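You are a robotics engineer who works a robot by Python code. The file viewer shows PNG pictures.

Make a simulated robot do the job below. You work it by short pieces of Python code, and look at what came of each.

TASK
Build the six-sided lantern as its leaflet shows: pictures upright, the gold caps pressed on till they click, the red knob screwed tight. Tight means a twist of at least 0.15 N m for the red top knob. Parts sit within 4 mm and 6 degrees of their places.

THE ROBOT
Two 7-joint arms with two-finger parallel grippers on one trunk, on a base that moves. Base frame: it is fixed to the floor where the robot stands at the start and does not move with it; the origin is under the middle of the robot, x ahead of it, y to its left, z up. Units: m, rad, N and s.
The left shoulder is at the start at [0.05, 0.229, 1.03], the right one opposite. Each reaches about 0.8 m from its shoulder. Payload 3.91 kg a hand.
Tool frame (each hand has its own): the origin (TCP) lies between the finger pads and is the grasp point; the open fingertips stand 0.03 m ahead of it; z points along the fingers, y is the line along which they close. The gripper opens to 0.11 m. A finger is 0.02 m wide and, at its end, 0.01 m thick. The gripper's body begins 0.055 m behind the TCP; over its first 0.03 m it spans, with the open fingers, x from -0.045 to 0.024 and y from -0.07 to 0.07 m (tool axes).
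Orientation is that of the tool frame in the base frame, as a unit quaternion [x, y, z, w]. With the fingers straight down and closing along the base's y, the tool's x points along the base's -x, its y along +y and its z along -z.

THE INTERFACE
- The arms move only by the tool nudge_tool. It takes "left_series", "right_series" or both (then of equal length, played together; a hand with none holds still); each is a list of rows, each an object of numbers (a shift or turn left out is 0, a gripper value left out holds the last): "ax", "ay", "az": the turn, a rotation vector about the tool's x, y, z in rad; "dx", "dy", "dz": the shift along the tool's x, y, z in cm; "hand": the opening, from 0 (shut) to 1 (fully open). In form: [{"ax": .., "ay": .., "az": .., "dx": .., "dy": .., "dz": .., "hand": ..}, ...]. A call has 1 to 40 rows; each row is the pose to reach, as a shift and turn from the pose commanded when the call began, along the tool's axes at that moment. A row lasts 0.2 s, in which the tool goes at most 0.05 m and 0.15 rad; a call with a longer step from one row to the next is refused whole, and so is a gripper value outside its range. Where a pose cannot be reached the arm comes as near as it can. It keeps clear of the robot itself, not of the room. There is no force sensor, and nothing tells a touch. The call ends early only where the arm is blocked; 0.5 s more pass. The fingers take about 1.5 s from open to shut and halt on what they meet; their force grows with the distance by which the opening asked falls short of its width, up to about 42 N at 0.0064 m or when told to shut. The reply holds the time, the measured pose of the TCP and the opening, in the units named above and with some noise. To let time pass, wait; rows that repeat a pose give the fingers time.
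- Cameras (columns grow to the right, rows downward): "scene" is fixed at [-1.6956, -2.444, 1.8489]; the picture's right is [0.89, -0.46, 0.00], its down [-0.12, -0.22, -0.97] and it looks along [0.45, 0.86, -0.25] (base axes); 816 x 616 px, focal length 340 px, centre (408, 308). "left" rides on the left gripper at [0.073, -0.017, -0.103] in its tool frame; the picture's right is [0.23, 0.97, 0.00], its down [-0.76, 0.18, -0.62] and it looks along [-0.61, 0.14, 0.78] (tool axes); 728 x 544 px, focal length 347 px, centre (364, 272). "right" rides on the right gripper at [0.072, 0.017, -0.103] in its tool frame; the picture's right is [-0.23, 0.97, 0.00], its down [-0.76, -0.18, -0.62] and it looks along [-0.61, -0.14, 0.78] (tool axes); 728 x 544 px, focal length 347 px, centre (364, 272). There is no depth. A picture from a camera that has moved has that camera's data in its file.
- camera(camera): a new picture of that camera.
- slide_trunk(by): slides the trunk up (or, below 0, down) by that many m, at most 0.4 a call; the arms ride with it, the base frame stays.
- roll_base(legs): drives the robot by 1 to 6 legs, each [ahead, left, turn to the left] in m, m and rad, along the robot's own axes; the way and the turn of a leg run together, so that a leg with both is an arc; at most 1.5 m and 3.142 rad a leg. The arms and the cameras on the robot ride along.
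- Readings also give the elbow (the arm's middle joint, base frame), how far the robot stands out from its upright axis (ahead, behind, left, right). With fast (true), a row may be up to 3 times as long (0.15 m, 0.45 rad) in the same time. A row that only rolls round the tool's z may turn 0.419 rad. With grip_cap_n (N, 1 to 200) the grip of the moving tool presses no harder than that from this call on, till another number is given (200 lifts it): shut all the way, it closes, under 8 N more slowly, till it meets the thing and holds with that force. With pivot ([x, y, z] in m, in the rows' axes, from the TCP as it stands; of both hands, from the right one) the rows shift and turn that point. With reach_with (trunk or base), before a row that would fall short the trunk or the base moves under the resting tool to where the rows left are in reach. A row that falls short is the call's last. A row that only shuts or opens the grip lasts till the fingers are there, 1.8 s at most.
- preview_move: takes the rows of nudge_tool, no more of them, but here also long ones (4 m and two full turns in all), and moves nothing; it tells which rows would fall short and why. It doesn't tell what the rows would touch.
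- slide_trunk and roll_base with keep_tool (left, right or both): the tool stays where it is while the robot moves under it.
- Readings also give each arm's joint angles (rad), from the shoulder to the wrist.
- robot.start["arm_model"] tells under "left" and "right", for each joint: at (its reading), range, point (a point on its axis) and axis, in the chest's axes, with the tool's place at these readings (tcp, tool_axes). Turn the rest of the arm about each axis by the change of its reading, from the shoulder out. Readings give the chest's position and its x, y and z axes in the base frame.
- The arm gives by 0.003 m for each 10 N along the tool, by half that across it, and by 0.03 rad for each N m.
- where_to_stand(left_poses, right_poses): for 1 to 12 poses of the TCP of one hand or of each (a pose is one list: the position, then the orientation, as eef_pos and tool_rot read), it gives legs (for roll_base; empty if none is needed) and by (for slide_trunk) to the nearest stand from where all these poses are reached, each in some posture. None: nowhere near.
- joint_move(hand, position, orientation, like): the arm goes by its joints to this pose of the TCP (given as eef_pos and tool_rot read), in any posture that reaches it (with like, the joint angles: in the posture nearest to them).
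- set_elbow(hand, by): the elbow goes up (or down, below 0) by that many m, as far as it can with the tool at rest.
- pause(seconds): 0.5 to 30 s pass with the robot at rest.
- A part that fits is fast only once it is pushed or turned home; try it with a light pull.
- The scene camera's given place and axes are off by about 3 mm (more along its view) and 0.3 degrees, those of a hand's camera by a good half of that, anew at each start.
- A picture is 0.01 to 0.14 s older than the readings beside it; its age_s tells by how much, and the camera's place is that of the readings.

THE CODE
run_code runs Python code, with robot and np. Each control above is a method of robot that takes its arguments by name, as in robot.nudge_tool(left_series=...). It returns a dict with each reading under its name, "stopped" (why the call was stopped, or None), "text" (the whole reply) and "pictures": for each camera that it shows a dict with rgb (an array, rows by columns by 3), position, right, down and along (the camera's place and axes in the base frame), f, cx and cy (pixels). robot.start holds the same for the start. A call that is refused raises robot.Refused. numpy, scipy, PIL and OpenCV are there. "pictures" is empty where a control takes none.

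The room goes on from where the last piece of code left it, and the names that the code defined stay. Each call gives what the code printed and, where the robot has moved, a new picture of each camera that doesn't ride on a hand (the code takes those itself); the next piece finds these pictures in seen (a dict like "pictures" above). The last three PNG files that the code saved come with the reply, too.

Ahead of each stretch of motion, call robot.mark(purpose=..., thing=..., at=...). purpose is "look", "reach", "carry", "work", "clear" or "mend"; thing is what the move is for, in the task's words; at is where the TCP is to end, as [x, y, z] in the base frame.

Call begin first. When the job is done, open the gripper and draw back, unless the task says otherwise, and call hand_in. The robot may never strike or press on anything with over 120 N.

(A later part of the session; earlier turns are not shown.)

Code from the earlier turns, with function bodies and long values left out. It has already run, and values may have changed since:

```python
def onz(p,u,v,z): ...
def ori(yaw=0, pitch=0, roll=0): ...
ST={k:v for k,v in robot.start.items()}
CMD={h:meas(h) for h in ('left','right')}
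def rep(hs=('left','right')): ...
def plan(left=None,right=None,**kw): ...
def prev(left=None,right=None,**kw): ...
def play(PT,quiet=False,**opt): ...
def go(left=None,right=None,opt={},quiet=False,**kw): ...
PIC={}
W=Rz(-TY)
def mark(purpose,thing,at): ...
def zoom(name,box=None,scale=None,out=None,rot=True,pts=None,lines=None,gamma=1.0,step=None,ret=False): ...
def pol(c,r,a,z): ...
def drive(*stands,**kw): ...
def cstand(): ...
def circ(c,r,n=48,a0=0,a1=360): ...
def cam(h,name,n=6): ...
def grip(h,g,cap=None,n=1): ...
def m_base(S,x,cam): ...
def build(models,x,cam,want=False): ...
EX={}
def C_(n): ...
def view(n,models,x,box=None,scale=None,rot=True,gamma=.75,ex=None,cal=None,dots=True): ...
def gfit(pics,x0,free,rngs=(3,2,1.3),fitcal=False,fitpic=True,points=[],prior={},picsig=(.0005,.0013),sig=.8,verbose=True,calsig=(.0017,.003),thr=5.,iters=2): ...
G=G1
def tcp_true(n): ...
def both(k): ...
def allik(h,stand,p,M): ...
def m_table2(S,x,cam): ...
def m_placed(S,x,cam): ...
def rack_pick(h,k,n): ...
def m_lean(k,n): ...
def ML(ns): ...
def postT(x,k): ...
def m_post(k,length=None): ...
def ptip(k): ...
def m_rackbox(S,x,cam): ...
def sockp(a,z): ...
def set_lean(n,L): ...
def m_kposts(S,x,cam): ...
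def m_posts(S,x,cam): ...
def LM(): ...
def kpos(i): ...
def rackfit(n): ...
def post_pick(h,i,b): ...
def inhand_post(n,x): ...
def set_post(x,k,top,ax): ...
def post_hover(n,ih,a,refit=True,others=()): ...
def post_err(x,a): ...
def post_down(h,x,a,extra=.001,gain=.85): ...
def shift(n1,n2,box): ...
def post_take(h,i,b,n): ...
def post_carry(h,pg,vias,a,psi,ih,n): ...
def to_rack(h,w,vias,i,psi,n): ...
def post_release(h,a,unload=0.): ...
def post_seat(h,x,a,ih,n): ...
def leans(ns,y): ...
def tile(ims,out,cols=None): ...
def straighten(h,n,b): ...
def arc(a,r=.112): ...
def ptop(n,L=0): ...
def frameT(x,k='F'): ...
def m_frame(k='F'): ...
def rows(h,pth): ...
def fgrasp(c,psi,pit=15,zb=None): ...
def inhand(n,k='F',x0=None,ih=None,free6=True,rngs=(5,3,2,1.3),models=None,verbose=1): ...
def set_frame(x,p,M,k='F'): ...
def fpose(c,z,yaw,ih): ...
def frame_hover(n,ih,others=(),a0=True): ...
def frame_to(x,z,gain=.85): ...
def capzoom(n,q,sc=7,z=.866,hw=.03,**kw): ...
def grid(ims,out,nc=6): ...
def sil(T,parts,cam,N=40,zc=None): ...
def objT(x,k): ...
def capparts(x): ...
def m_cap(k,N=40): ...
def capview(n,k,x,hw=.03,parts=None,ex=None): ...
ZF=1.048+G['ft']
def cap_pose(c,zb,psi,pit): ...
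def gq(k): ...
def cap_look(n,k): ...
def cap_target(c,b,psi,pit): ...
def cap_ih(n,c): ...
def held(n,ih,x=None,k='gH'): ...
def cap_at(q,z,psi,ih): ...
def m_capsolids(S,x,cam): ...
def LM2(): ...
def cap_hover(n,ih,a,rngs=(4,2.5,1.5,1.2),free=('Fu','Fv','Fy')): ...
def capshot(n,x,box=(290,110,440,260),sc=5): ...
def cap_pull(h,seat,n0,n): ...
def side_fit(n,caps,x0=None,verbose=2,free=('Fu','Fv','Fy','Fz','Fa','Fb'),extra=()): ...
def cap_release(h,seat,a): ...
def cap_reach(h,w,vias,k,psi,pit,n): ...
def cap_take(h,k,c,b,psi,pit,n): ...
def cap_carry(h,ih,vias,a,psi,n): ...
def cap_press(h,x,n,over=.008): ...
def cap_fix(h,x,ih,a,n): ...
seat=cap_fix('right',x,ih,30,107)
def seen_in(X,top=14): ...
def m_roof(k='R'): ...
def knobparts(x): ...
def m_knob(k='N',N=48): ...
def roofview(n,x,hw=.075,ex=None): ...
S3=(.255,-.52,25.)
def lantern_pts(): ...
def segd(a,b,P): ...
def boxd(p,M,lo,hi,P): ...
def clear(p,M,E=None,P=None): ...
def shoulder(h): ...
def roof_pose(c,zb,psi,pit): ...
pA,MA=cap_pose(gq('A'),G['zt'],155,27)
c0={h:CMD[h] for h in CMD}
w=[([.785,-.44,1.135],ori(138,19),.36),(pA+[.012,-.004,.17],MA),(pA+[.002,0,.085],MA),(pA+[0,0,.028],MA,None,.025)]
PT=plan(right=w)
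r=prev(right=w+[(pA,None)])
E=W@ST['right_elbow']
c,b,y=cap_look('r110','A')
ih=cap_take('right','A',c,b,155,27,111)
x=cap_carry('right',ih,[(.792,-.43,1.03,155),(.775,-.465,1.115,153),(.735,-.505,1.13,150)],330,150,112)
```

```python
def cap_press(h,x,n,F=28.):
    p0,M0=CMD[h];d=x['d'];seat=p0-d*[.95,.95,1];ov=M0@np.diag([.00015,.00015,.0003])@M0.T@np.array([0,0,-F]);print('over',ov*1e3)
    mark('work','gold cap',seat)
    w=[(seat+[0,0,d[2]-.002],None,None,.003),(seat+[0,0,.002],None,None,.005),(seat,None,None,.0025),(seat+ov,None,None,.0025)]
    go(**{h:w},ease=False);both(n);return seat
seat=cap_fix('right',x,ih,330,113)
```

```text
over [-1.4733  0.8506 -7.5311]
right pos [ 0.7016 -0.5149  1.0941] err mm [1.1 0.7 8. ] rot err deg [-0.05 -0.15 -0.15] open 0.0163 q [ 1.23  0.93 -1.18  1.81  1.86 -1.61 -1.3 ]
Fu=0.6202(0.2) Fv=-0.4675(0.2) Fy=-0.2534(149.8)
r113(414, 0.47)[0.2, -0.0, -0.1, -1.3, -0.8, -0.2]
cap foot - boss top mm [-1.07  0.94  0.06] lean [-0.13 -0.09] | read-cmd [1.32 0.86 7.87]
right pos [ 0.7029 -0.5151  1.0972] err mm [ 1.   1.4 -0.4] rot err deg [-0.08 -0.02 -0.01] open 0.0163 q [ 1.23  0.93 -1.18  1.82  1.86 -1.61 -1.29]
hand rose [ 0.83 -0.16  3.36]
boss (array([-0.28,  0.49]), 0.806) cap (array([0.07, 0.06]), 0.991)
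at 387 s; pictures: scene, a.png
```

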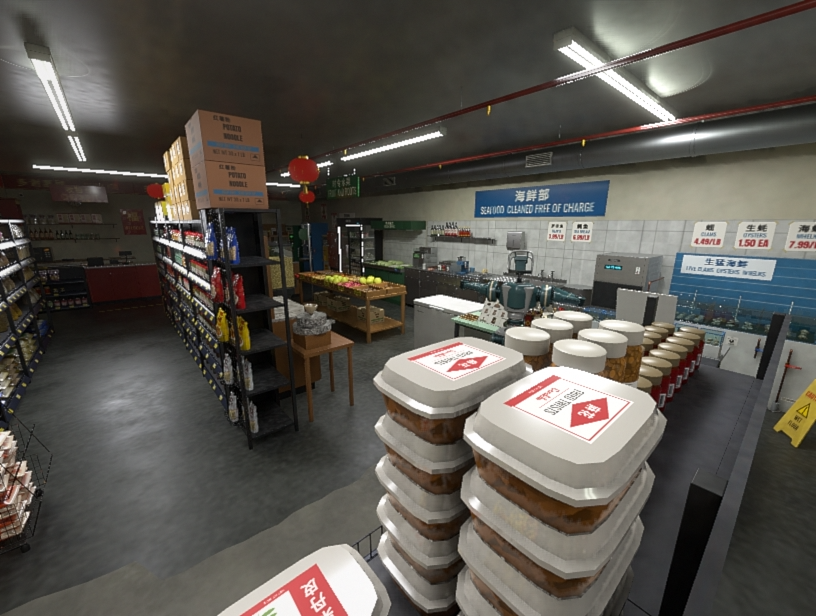

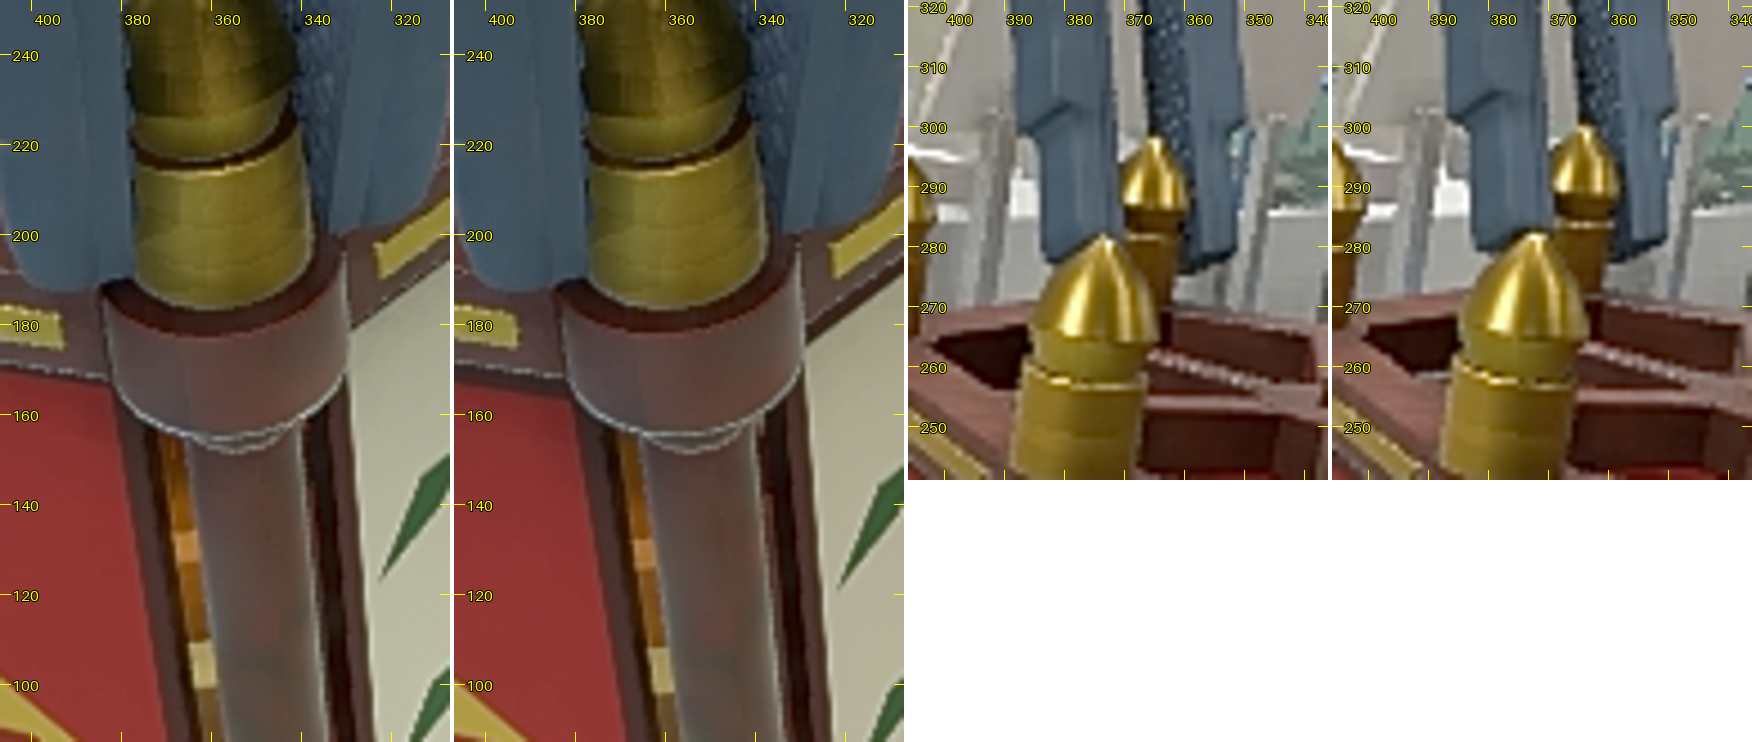

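```python
w=cap_release('right',seat+[0,0,.0003],330)
pR,MR=roof_pose((G['Ru'],G['Rv']),G['zt'],35,20);mark('reach','green roof',pR)
w=w+[([.78,-.53,1.13],ori(115,24),.44),([.92,-.555,1.05],ori(55,20)),(pR+[-.005,0,.07],MR),(pR+[0,0,.022],MR,None,.025)]
r=prev(right=w+[(pR,None)]);assert 'every row' in r['text']
go(right=w);both(115);E=W@ST['right_elbow'];print(E,clear(*CMD['right'],E),ST['chest position'])
def roof_look(n,x=None,free=('Ru','Rv')):
    EX.pop(n,None);y,_,_=gfit({n:[m_roof()]},x or G,list(free),rngs=(6,4,2,1.3),fitpic=False)
    b=PIC[n]['tcp'][0]-PIC[n]['cmd'][0];print('read-cmd',b*1e3);return y,b
y,b=roof_look('r115',free=('Ru','Rv','Rz'))
y2=side_fit('l115',[30,90,150,210,270,330],verbose=2)
tile([view('r115',[m_roof()],y,(200,60,530,320),3.4)],'a')
```

```text
right opening 0.0394 t 388.3
every row is in reach
right pos [ 0.9882 -0.5495  0.9343] err mm [1.5 0.5 0. ] rot err deg [-0.08  0.2  -0.22] open 0.0485 q [ 1.15  0.61 -1.28  0.82  1.28 -1.02  0.03]
[ 0.6882 -0.7427  1.1797] {'body': 0.205, 'back': 0.133, 'fing': 0.237, 'fore_axis': 0.197} [0.364, -0.4488, 1.2819]
Ru=0.9947(0.1) Rv=-0.5450(0.1) Rz=0.8519(0.2)
r115(95, 0.35)
read-cmd [1.3695 0.6893 0.4496]
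Fu=0.6198(0.2) Fv=-0.4670(0.4) Fy=-0.0323(201.5) Fz=1.0470(0.2) Fa=0.0010(1.8) Fb=-0.0013(1.8)
l115(982, 0.3)[-0.3, -0.1, -0.4, 0.8, 2.5, 1.1]
30 cap foot - boss top mm [0.15 0.12 0.49]
90 cap foot - boss top mm [0.14 0.17 0.67]
150 cap foot - boss top mm [0.46 0.14 0.37]
210 cap foot - boss top mm [0.23 0.03 0.33]
270 cap foot - boss top mm [0.34 0.1  0.24]
330 cap foot - boss top mm [-0.19 -0.12  0.28]
at 393 s; pictures: scene, a.png
```

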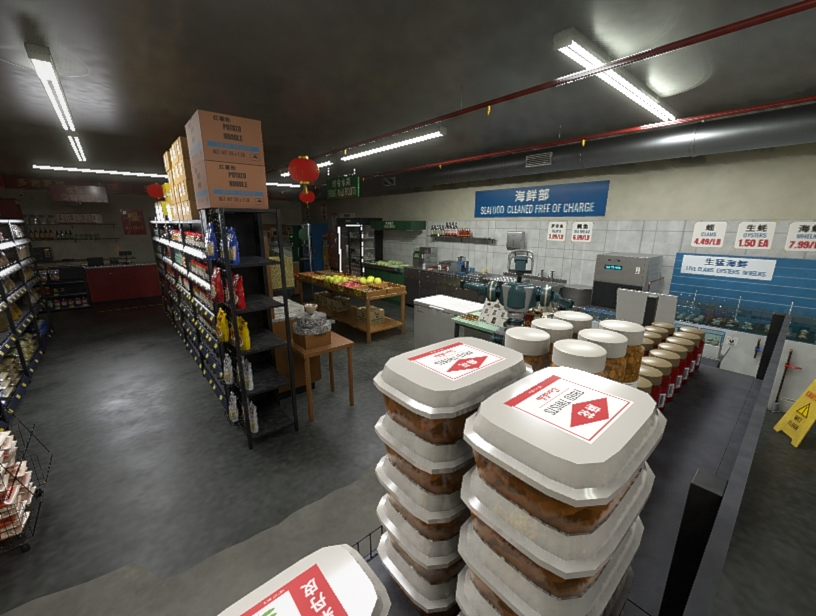

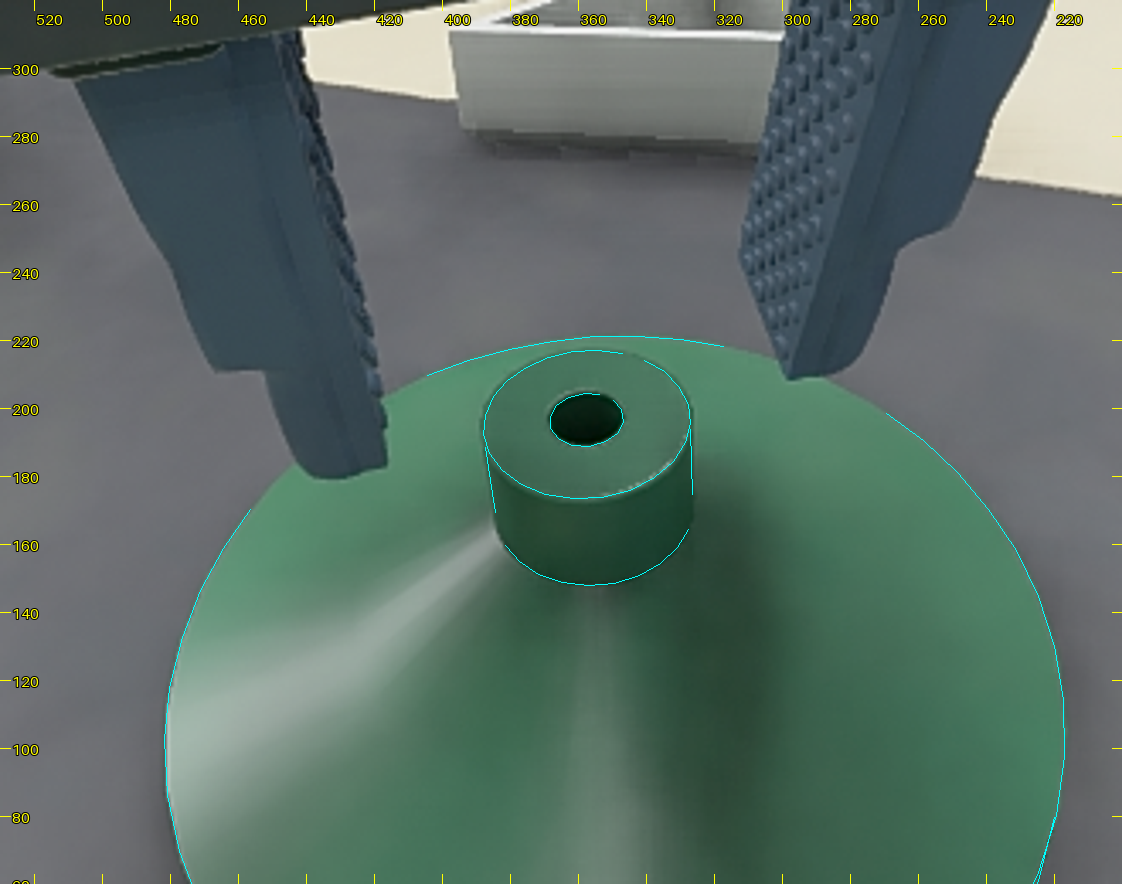

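```python
p,M=roof_pose((y['Ru'],y['Rv']),(y['Rz']+G['zt'])/2+.0003,35,20);p=p-b*[.9,.9,.5]
go(right=[(p+[0,0,.014],M,None,.01),(p,None,None,.012)],ease=False);cam('right','r116')
y,_,_=gfit({'r116':[m_roof()]},y,['Ru','Rv','Rz'],rngs=(4,2,1.3),fitpic=False)
t,M=PIC['r116']['tcp'];print('roof foot in tool',M.T@(objT(y,'R')[0]-t)*1e3)
grip('right',0,cap=200);cam('right','r117')
# refine the shape with the close views
ns=['r115','r116','r56','l70','r55b','l66','r97']
y2,_,ex=gfit({n:[m_roof()] for n in ns},G,['Ru','Rv','Rr','Rh','Rz2','Rz1','Re','Rb'],rngs=(4,2,1.5,1.2),verbose=2,picsig=(.0008,.001))
tile([view('r117',[m_roof()],y,(200,40,530,320),3.2)],'a')
```

```text
right pos [ 0.9877 -0.5499  0.9124] err mm [ 1.3  0.6 -0.4] rot err deg [-0.08  0.2  -0.22] open 0.0485 q [ 1.12  0.57 -1.27  0.75  1.28 -0.98 -0.01]
Ru=0.9941(0.1) Rv=-0.5457(0.1) Rz=0.8510(0.1)
r116(88, 0.33)
roof foot in tool [13.4829 -0.1305 60.534 ]
right opening 0.0271 t 394.9
Ru=0.9962(0.4) Rv=-0.5454(0.3) Rr=0.0646(0.1) Rh=0.0139(0.1) Rz2=0.0422(0.2) Rz1=0.0261(0.3) Re=0.0011(0.3) Rb=0.0049(0.1)
r115(97, 0.2)[-1.1, -2.4, 1.2, 0.6, -0.2, 0.1]  r116(102, 0.29)[-0.7, -1.5, 1.4, 0.3, -0.1, 0.1]  r56(117, 0.18)[0.3, -0.4, -0.6, 0.3, 0.0, 0.2]  l70(111, 0.19)[0.4, -1.3, -1.0, 0.7, 0.3, -0.3]  r55b(117, 0.19)[0.3, -0.3, -0.2, 0.3, 0.2, 0.2]  l66(100, 0.19)[0.4, -1.1, -0.7, 0.6, 0.3, -0.3]  r97(107, 0.19)[-0.1, -1.2, -0.2, 0.8, -0.2, 0.5]
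at 395 s; pictures: scene, a.png
```

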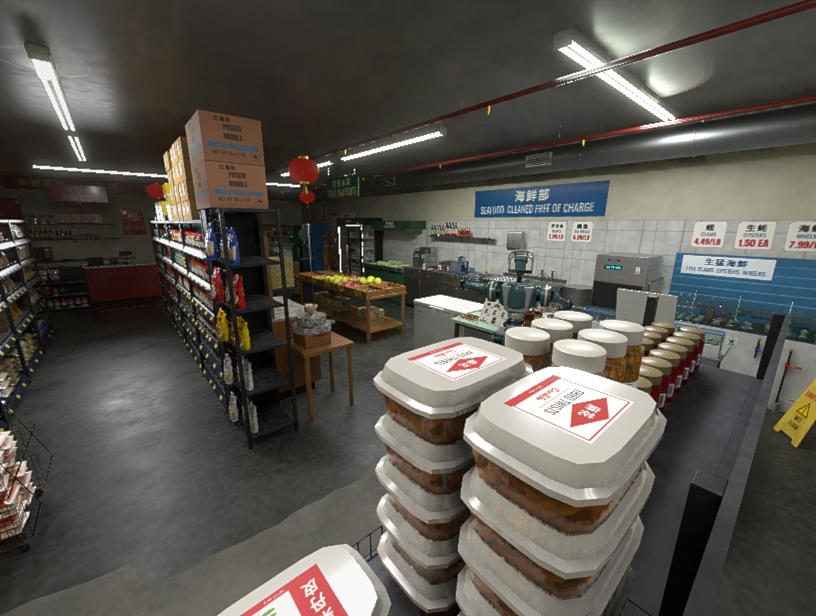

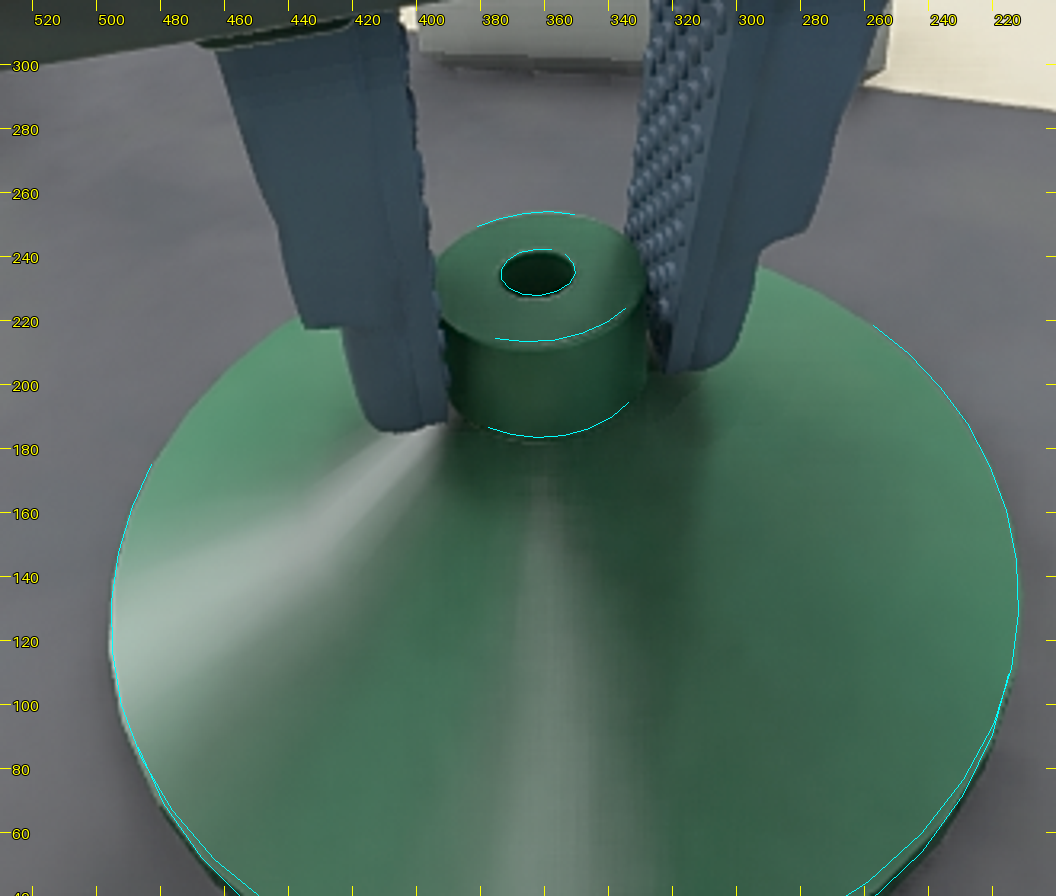

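```python
y2=dict(G);y2.update(Rh=.014,Rz2=.0435,Rz1=.0275,Re=.003,Rr=.0642,Ru=.995)
pics={n:[m_roof(),m_rackbox,m_table2] for n in['r56','l70','r55b','l66','l69','r52','r97']};pics.update({n:[m_roof()] for n in['r115','r116']})
y2,_,ex=gfit(pics,y2,['Ru','Rv','Rr','Rh','Rz2','Rz1','Re','Rb'],rngs=(3,2,1.5,1.2),verbose=2,picsig=(.0008,.0012),prior=dict(Rh=(.014,.00005)))
G.update({k:y2[k] for k in['Ru','Rv','Rr','Rh','Rz2','Rz1','Re','Rb']})
def roof_ih(n,ih=None,x0=None):
    x=dict(x0 or G);t,M=PIC[n]['tcp']
    if ih is not None: set_post(x,'R',t+M@ih[0],M@ih[1])
    old=EX.pop(n,None)
    x,_,_=gfit({n:[m_roof()]},x,['R'+s for s in 'uvzab'],rngs=(5,3,2,1.3),fitpic=False,prior=dict(Ra=(x.get('Ra',0),.03),Rb_=(0,1)))
    if old is not None: EX[n]=old
    return x
print([k for k in G if k[0]=='R' and len(k)<4])
```

```text
Ru=0.9941(0.1) Rv=-0.5451(0.1) Rr=0.0639(0.1) Rh=0.0139(0.0) Rz2=0.0453(0.2) Rz1=0.0297(0.2) Re=0.0047(0.2) Rb=0.0049(0.1)
r56(144, 0.18)[0.6, -0.0, -0.5, 0.2, 0.3, 0.1]  l70(139, 0.17)[-0.0, -0.1, -0.4, 0.1, 0.0, -0.3]  r55b(164, 0.19)[0.6, -0.1, 0.2, 0.2, 0.7, 0.3]  l66(146, 0.16)[-0.1, 0.3, 0.2, -0.3, -0.0, -0.2]  l69(149, 0.19)[-0.4, 0.1, -0.0, -0.1, -0.4, -0.4]  r52(143, 0.19)[-0.1, -0.0, -0.1, -0.2, 0.6, -0.3]  r97(191, 0.2)[0.3, 0.4, -0.9, -0.0, 0.1, 0.5]  r115(96, 0.17)[0.0, -1.1, -0.2, 0.6, 0.1, 0.3]  r116(98, 0.27)[0.5, -0.1, 0.1, 0.1, 0.2, 0.1]
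['R2u', 'R2v', 'R2z', 'R2y', 'R2l', 'R2r', 'R1u', 'R1v', 'R1z', 'R1y', 'R1l', 'R1r', 'R0u', 'R0v', 'R0z', 'R0y', 'R0l', 'R0r', 'Ru', 'Rv', 'Rz', 'Re', 'Rr', 'Rh', 'Rz1', 'Rz2', 'Rb']
at 395 s; pictures: none, as the robot has not moved
```

```python
def m_roof(k='R'):
    def f(S,x,cam):
        T=objT(x,k);F=lambda X:X@T[1].T+T[0]
        cp=T[1].T@(cam['position']-T[0]);a0=np.degrees(np.arctan2(cp[1],cp[0]))
        S.curve(F(circ((0,0,x['Re']),x['Rr'],48,0,352.5)),'rim')
        S.curve(F(circ((0,0,0),x['Rr'],16,a0-60,a0+60)),'rim')
        S.cyl((0,0),x['Rh'],x['Rz1'],x['Rz2'],cam,3,32,0,'hub',T=T)
        S.curve(F(circ((0,0,x['Rz1']),x['Rh'],10,a0-65,a0+65)),'hub')
        S.curve(F(circ((0,0,x['Rz2']),x['Rbo'],14,0,334)),'hole')
        if S.want:
            an=np.linspace(0,2*np.pi,16,endpoint=False);s=(x['Rr']-x['Rh'])/(x['Rz1']-x['Re']);N=np.stack([np.cos(an),np.sin(an),s+0*an],1);nr=np.hypot(1,s)
            D=np.full(16,x['Rr']*.97+s*x['Re'])/nr;N=np.vstack([N/nr,[0,0,-1],[0,0,1]]);D=np.concatenate([D,[-x['Re'],x['Rz1']]]);N=N@T[1].T;S.sol.append((N,D+N@T[0]))
    return f
G.update(Rbo=.0049,Ra=0.,Rb=0.)
y2,_,ex=gfit(pics,G,['Ru','Rv','Rr','Rh','Rz2','Rz1','Re','Rbo'],rngs=(3,2,1.5,1.2),verbose=1,picsig=(.0008,.0012),prior=dict(Rh=(.014,.00005)))
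G.update({k:y2[k] for k in['Ru','Rv','Rr','Rh','Rz2','Rz1','Re','Rbo']})
def roof_ih(n,ih=None):
    x=dict(G);t,M=PIC[n]['tcp']
    if ih is not None: set_post(x,'R',t+M@ih[0],M@ih[1])
    old=EX.pop(n,None)
    x,_,_=gfit({n:[m_roof()]},x,['R'+s for s in 'uvzab'],rngs=(5,3,2,1.3),fitpic=False,prior=dict(Ra=(x['Ra'],.02),Rb=(x['Rb'],.02)))
    if old is not None: EX[n]=old
    T=objT(x,'R');ih=(M.T@(T[0]-t),M.T@T[1][:,2]);print('in hand',ih[0]*1e3,ih[1]);return ih,x
ih0,y=roof_ih('r116');ihR,y=roof_ih('r117')
tile([view('r117',[m_roof()],y,(200,0,530,290),3.2)],'a')
```

```text
Ru=0.9942(0.2) Rv=-0.5451(0.1) Rr=0.0638(0.1) Rh=0.0139(0.0) Rz2=0.0453(0.2) Rz1=0.0297(0.2) Re=0.0045(0.2) Rbo=0.0049(10000.0)
r56(131, 0.19)  l70(123, 0.18)  r55b(150, 0.19)  l66(133, 0.17)  l69(136, 0.21)  r52(133, 0.18)  r97(177, 0.22)  r115(83, 0.17)  r116(85, 0.25)
Ru=0.9943(0.1) Rv=-0.5456(0.1) Rz=0.8511(0.1) Ra=0.0011(2.5) Rb=0.0012(3.0)
r116(108, 0.21)
in hand [13.2535 -0.1675 60.5187] [-0.3382 -0.0002 -0.9411]
Ru=0.9935(0.1) Rv=-0.5459(0.1) Rz=0.8510(0.2) Ra=-0.0016(3.4) Rb=-0.0003(4.6)
r117(78, 0.27)
in hand [13.3531  0.4259 60.7877] [-0.3407 -0.0053 -0.9401]
at 395 s; pictures: a.png
```

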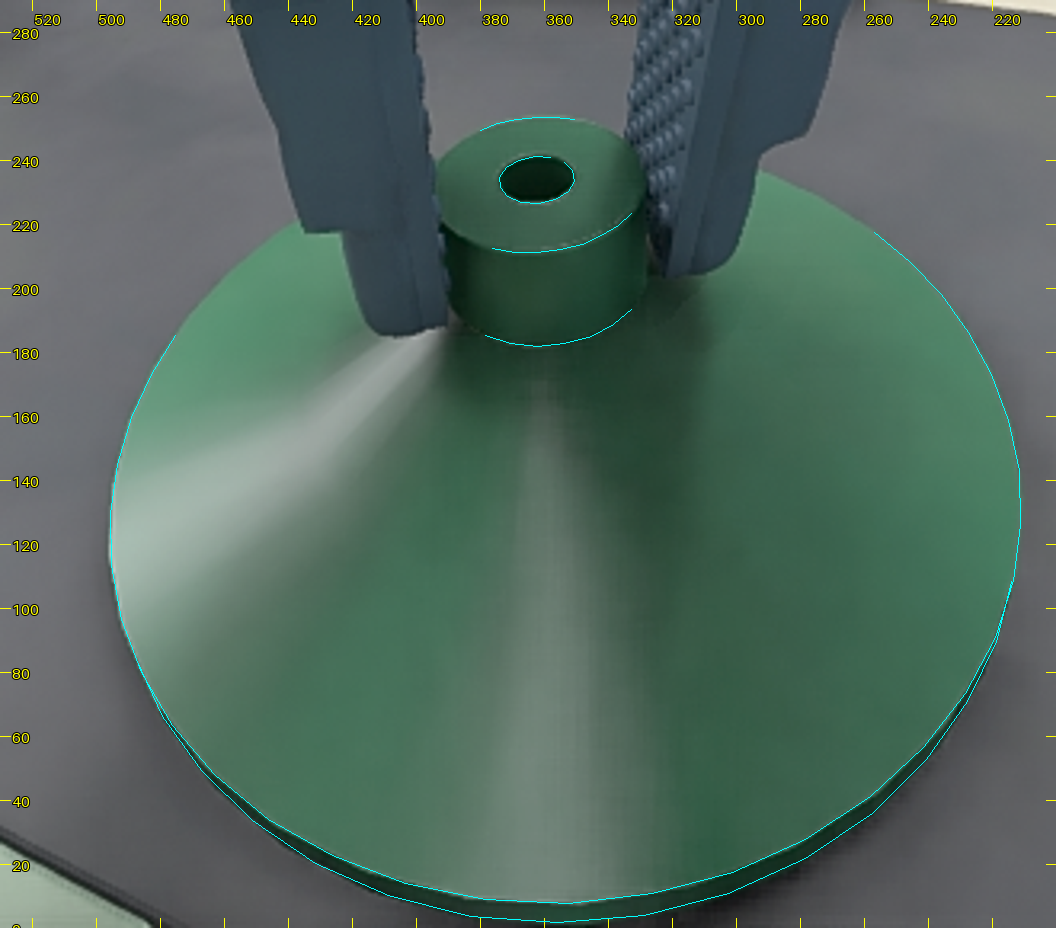

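```python
ctr=np.array([.6199,-.4671]);G.update(cu=.6200,cv=-.4671,Fu=.6199,Fv=-.4671,Fy=-.1)
ph,Mh=cap_at(ctr,1.121,120,ihR);p=CMD['right'][0]
mark('carry','green roof',ph-[0,0,.061])
Mv=lambda ps:cap_at((0,0),0,ps,ihR)[1]
w=[(p+[-.005,0,.05],None,None,.025),([.93,-.555,1.09],Mv(50)),([.82,-.53,1.195],Mv(80)),([.68,-.49,1.2],Mv(112)),(ph+[.004,0,.012],Mh,None,.02),(ph,Mh,None,.008)]
r=prev(right=w+[(ph-[0,0,.061],None)]);assert 'every row' in r['text']
go(right=w);both(118)
def m_allcaps(S,x,cam):
    T=frameT(x)
    for a in range(30,360,60):
        q=T[0]+T[1]@np.array([*pol((0,0),x['fR'],a,0)[:2],x['ft']+.0003])
        if (q-cam['position'])@cam['along']>.05: S.curve(sil((q,np.eye(3)),capparts(x),cam,24),'cap')
        else: S.curve(q+np.zeros((24,3)),'cap')
        if S.want: S.solid(circ((q[0],q[1],0),.007,8,0,315),q[2],q[2]+.026)
def m_rodtop(S,x,cam): S.cyl((x['cu'],x['cv']),x['rr'],1.062,1.097,cam,12,0,0,'rod')
def LM3(): return [m_base,m_rackbox,m_table2,m_placed,m_frame(),m_posts,m_allcaps,m_rodtop]
def roof_hover(n,ih,others=()):
    ih,y=roof_ih(n,ih);EX.pop(n,None)
    md=LM3()+[lambda S,x_,c:S.sol.extend(build([m_roof()],y,c,True).sol) if S.want else None]
    pr=dict(Fu=(G['Fu'],.0005),Fv=(G['Fv'],.0005),Fy=(G['Fy'],.4))
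    x,_,ex=gfit({m:md for m in(n,)+tuple(others)},G,['Fu','Fv','Fy'],prior=pr,rngs=(4,2.5,1.5,1.2),verbose=2,picsig=(.0008,.002));EX.update(ex)
    t,M=tcp_true(n);set_post(x,'R',t+M@ih[0],M@ih[1]);T=objT(x,'R');x['d']=T[0]-[x['cu'],x['cv'],ZF]
    print('roof foot - frame top mm',np.round(x['d']*1e3,2),'lean',np.round(np.degrees(T[1][:2,2]),2),'read-cmd',np.round((PIC[n]['tcp'][0]-PIC[n]['cmd'][0])*1e3,2));return x,ih
x,ihR=roof_hover('r118',ihR,('l118',))
tile([view('r118',LM3()+[m_roof()],x,(130,0,600,300),2.2),zoom(C_('l118'),(250,230,420,340),5,ret=True,lines=build([m_roof()],x,C_('l118')).c)],'a')
```

```text
every row is in reach
right pos [ 0.6251 -0.4727  1.1816] err mm [ 1.   1.4 -1.1] rot err deg [-0.23 -0.18 -0.15] open 0.0271 q [ 1.46  0.86 -1.15  2.16  1.81 -1.57 -0.32]
Ru=0.6214(0.1) Rv=-0.4661(0.1) Rz=1.1203(0.2) Ra=-0.0058(4.5) Rb=-0.0032(3.1)
r118(83, 0.21)
in hand [13.4322  0.4549 60.6366] [-0.3429 -0.0061 -0.9394]
Fu=0.6197(0.1) Fv=-0.4671(0.2) Fy=-0.1584(71.2)
r118(248, 0.38)[-0.1, 0.2, 0.4, -1.6, 0.2, 0.6]  l118(1255, 0.34)[0.5, 1.2, -1.5, 1.8, -0.1, -0.1]
roof foot - frame top mm [ 1.16  1.69 60.68] lean [-0.12  0.25] read-cmd [ 1.23  1.37 -0.78]
at 399 s; pictures: scene, a.png
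```

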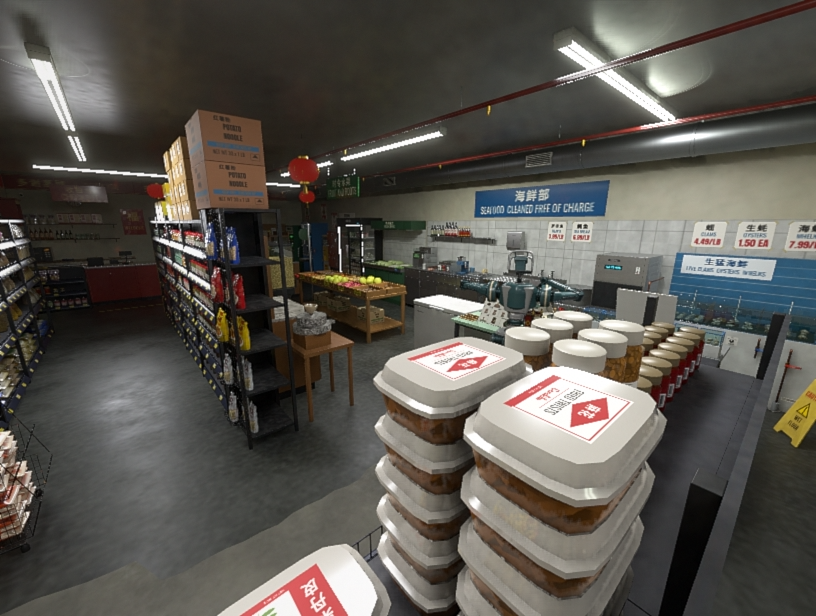

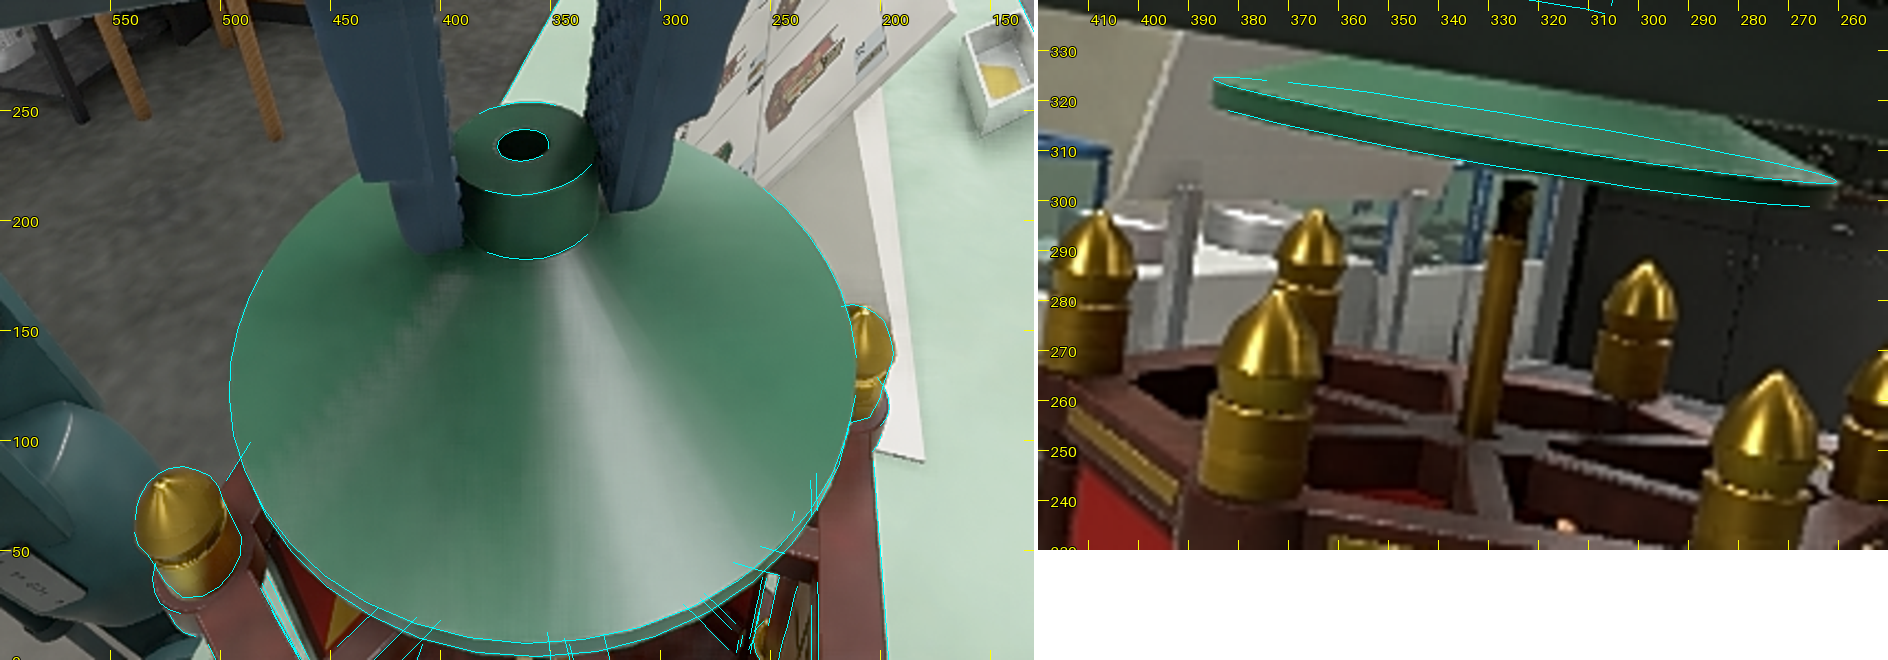

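```python
p0,M0=CMD['right'];d=x['d'];seat=p0-d*[.95,.95,1]
def zerr(h): return (W@ST[h+'_eef_pos']-CMD[h][0])[2]
go(right=[(seat+[0,0,d[2]-.002],None,None,.002),(seat+[0,0,d[2]-.016],None,None,.004)],ease=False);both(119)
x,ihR2=roof_hover('r119',ihR,('l119',));assert zerr('right')<.0025 and np.linalg.norm(ihR2[0]-ihR[0])<.0015 and np.linalg.norm(x['d'][:2])<.0012
seat=seat-x['d']*[.5,.5,0]
go(right=[(seat+[0,0,d[2]-.039],None,None,.007)],ease=False);assert zerr('right')<.0025
go(right=[(seat+[0,0,.004],None,None,.007),(seat-[0,0,.0003],None,None,.003)],ease=False);both(120)
x,ihR2=roof_hover('r120',ihR2,('l120',))
tile([view('r120',LM3()+[m_roof()],x,(130,0,600,300),2.2),zoom(C_('l120'),(240,220,430,340),4.5,ret=True)],'a')
```

```text
right pos [ 0.6236 -0.4751  1.166 ] err mm [ 0.7  0.7 -0.7] rot err deg [-0.23 -0.18 -0.15] open 0.0271 q [ 1.43  0.87 -1.16  2.18  1.77 -1.54 -0.32]
Ru=0.6199(0.1) Rv=-0.4678(0.1) Rz=1.1043(0.2) Ra=-0.0071(4.8) Rb=-0.0043(3.2)
r119(80, 0.19)
in hand [13.4794  0.4598 60.6221] [-0.3448 -0.0066 -0.9386]
Fu=0.6197(0.1) Fv=-0.4671(0.2) Fy=-0.0693(69.9)
r119(249, 0.33)[0.1, 0.6, 0.4, -1.5, -0.4, 1.6]  l119(1260, 0.35)[0.4, 1.1, -1.6, 0.0, 0.6, -0.2]
roof foot - frame top mm [-0.41  0.03 45.03] lean [-0.16  0.35] read-cmd [ 0.87  1.18 -0.76]
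right pos [ 0.6228 -0.4732  1.1437] err mm [-0.4  2.5 -0. ] rot err deg [-0.15 -0.24 -0.28] open 0.0271 q [ 1.38  0.88 -1.19  2.2   1.72 -1.5  -0.34]
right pos [ 0.6239 -0.4745  1.1212] err mm [ 0.8  1.2 -0.5] rot err deg [-0.   -0.07 -0.16] open 0.0271 q [ 1.33  0.89 -1.22  2.21  1.66 -1.47 -0.36]
Ru=0.6199(0.1) Rv=-0.4671(0.1) Rz=1.0598(0.2) Ra=-0.0011(4.6) Rb=-0.0012(3.3)
r120(78, 0.26)
in hand [13.3804  0.4523 60.4618] [-0.3413 -0.0057 -0.9399]
Fu=0.6198(0.1) Fv=-0.4670(0.2) Fy=-0.3081(62.9)
r120(272, 0.34)[0.3, 0.6, -0.3, -0.3, -0.8, 1.1]  l120(1061, 0.34)[0.2, 1.2, -1.5, 1.1, 0.6, 0.5]
roof foot - frame top mm [-0.39  0.03  0.73] lean [-0.03  0.06] read-cmd [ 0.71  1.73 -0.52]
at 403 s; pictures: scene, a.png
```

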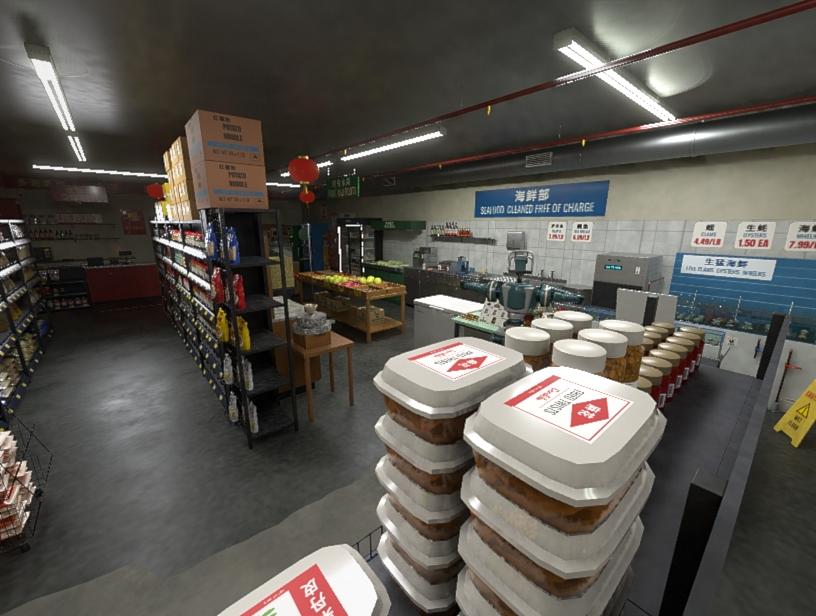

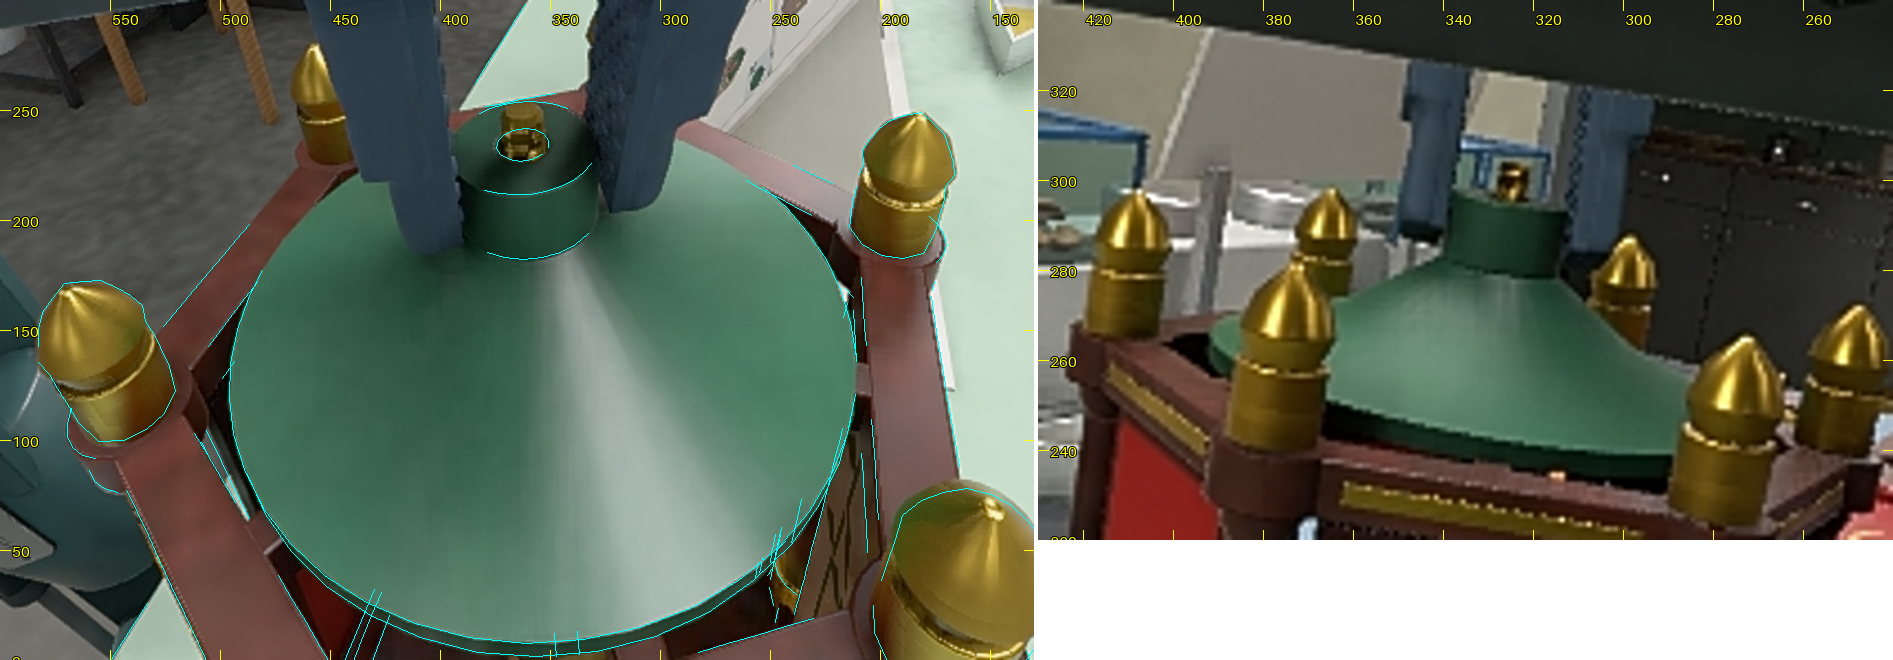

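```python
tile([zoom(C_('l73'),(620,310,728,390),8,ret=True,step=10),zoom(C_('l10'),(0,75,100,150),8,ret=True,step=10)],'a')
```

```text
at 403 s; pictures: a.png
```

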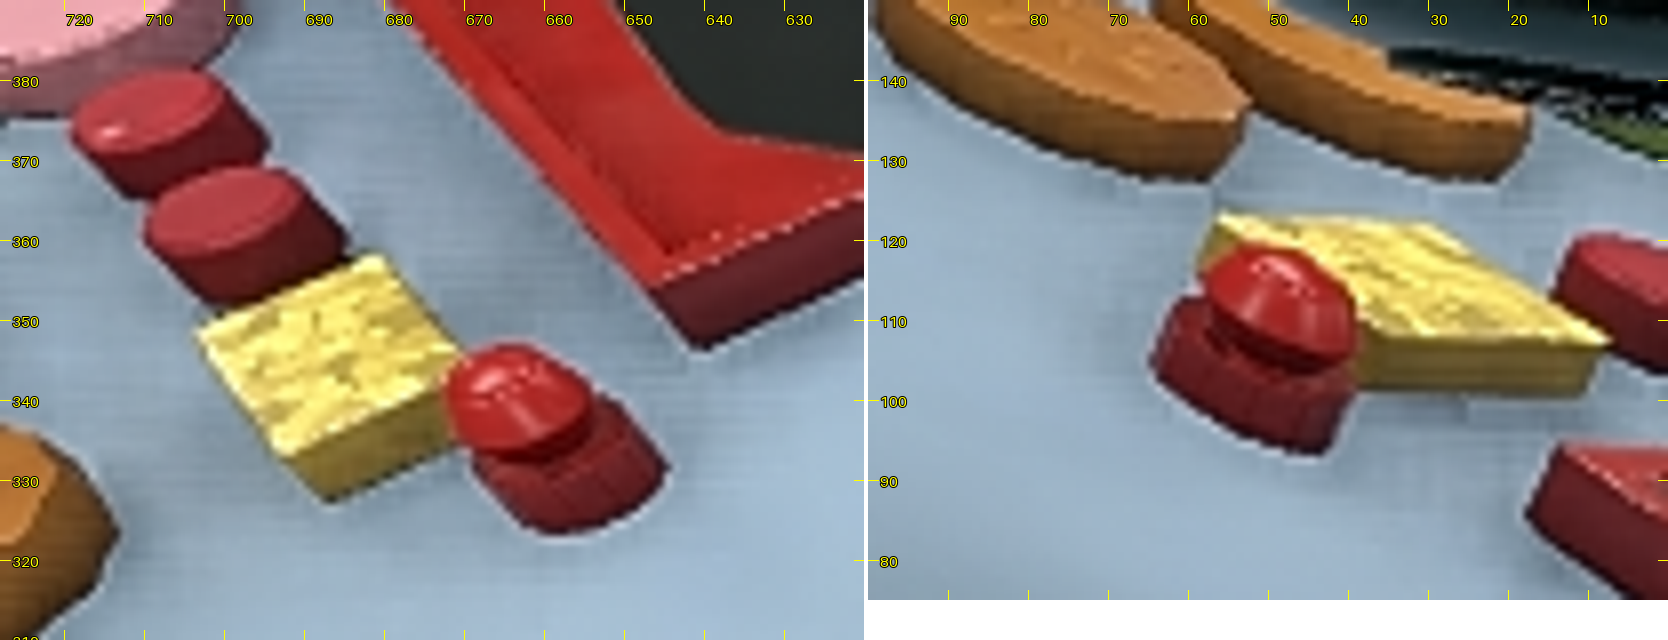

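```python
N0=np.array([G['Nu'],G['Nv'],G['zt']])
for nm,n,q,z in[('bisc near bottom','l73',(686.7,327.3),.851),('bisc top a','l73',(693,333.3),.863),('bisc top b','l73',(670,346),.863),('bisc top c','l73',(680.5,358.5),.863),('bisc top d','l73',(703.6,349),.863),('tray','l73',(640.5,346.3),.851),('tray','l10',(18,85.5),.851),('bisc','l10',(10.5,100.5),.851),('bisc top','l10',(35,108),.863),('bisc top','l10',(56,123.5),.863),('cookie','l73',(713,323.5),.851)]:
    print(nm,np.round((onz(C_(n),*q,z)-N0)*1e3))
st=cstand()
for psi in(-30,0,30,60,90,120,150):
    Q,E=allik('right',st,[G['Nu'],G['Nv'],.883],ori(psi));k=(Q[:,5]<0)&(Q[:,2]<-.8)&(Q[:,2]>-2)&(Q[:,1]<1.8)
    i=np.abs(E[k,2]-1.2).argmin() if k.any() else None
    print(psi,None if i is None else (np.round(Q[k][i],2),np.round(E[k][i],2)))
print(ST["right joints allow a turn about the tool's z of"],ST['right_joint angles'])
```

```text
bisc near bottom [ 40. -34.   0.]
bisc top a [ 40. -37.  12.]
bisc top b [  2. -44.  12.]
bisc top c [  3. -95.  12.]
bisc top d [ 39. -96.  12.]
tray [-34. -28.   0.]
tray [-30. -32.   0.]
bisc [  4. -93.   0.]
bisc top [  6. -39.  12.]
bisc top [ 45. -43.  12.]
cookie [ 73. -56.   0.]
-30 (array([ 0.95,  1.59, -1.79,  1.14,  2.02, -0.84,  0.33]), array([ 0.54, -0.98,  1.27]))
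0 (array([ 0.95,  1.59, -1.79,  1.14,  2.02, -0.84, -0.19]), array([ 0.54, -0.98,  1.27]))
30 (array([ 0.95,  1.59, -1.79,  1.14,  2.02, -0.84, -0.71]), array([ 0.54, -0.98,  1.27]))
60 (array([ 0.95,  1.59, -1.79,  1.14,  2.02, -0.84, -1.24]), array([ 0.54, -0.98,  1.27]))
90 (array([ 0.95,  1.59, -1.79,  1.14,  2.02, -0.84, -1.76]), array([ 0.54, -0.98,  1.27]))
120 (array([ 0.95,  1.59, -1.79,  1.14,  2.02, -0.84, -2.29]), array([ 0.54, -0.98,  1.27]))
150 (array([ 0.95,  1.59, -1.79,  1.14,  2.02, -0.84, -2.81]), array([ 0.54, -0.98,  1.27]))
[3.316, -2.618] [1.328, 0.892, -1.216, 2.206, 1.66, -1.466, -0.356]
at 403 s; pictures: none, as the robot has not moved
```

```python
p=CMD['right'][0];mark('clear','green roof',p+[0,0,.04]);grip('right',.42)
pN=np.array([G['Nu'],G['Nv'],G['zt']+.0323]);MN=ori(80,0);mark('reach','red knob',pN)
w=[(p+[0,0,.012],None,.42,.012),(p+[.002,-.004,.04],None,.42,.022),([.675,-.62,1.16],ori(108,10)),([.72,-.85,1.08],ori(90,0)),(pN+[-.003,.012,.10],MN),(pN+[0,0,.036],MN,None,.025)]
r=prev(right=w+[(pN,None)]);assert 'every row' in r['text']
go(right=w);both(121);print(W@ST['right_elbow'],ST['chest position'])
EX.pop('r121',None);y,_,_=gfit({'r121':[m_knob(N=70)]},G,['Nu','Nv'],rngs=(8,5,3,2),fitpic=False)
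b=PIC['r121']['tcp'][0]-PIC['r121']['cmd'][0];print(b*1e3)
y2=side_fit('l121',[],verbose=2);y2.update(Ru=G['cu'],Rv=G['cv'],Rz=ZF,Ra=0.,Rb=0.)
y2,_,_=gfit({'l121':[m_roof(),lambda S,x_,c:S.sol.extend(build([m_frame(),m_allcaps],x_,c,True).sol) if S.want else None]},y2,['Ru','Rv','Rz'],rngs=(3,2,1.3),fitpic=False,prior=dict(Ru=(G['cu'],.0005),Rv=(G['cv'],.0005)))
print('roof foot - frame top',(y2['Rz']-y2['Fz']-G['ft'])*1e3)
tile([capview('r121','N',y,.028,knobparts(y)),zoom('r121',(150,40,560,330),2.3,ret=True,gamma=.8),zoom('l121',(290,260,370,320),7,ret=True,gamma=.8)],'a')
```

```text
right opening 0.0462 t 403.6
every row is in reach
right pos [ 0.7567 -1.042   0.9201] err mm [-0.8  0.2  0.9] rot err deg [-0.1  -0.06  0.08] open 0.0462 q [ 1.08  1.68 -1.8   1.22  1.91 -0.92 -1.53]
[ 0.5168 -0.9905  1.283 ] [0.364, -0.4485, 1.282]
Nu=0.7564(0.1) Nv=-1.0425(0.1)
r121(69, 0.35)
[-0.4341  0.0174  0.7996]
Fu=0.6199(0.3) Fv=-0.4671(0.4) Fy=-0.2488(236.4) Fz=1.0470(0.2) Fa=0.0007(2.8) Fb=-0.0020(2.1)
l121(845, 0.31)[-0.2, -0.2, -0.3, -0.2, 2.5, 1.2]
Ru=0.6196(0.3) Rv=-0.4673(0.4) Rz=1.0589(0.2)
l121(77, 0.24)
roof foot - frame top 0.11792277037654848
at 408 s; pictures: scene, a.png
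```

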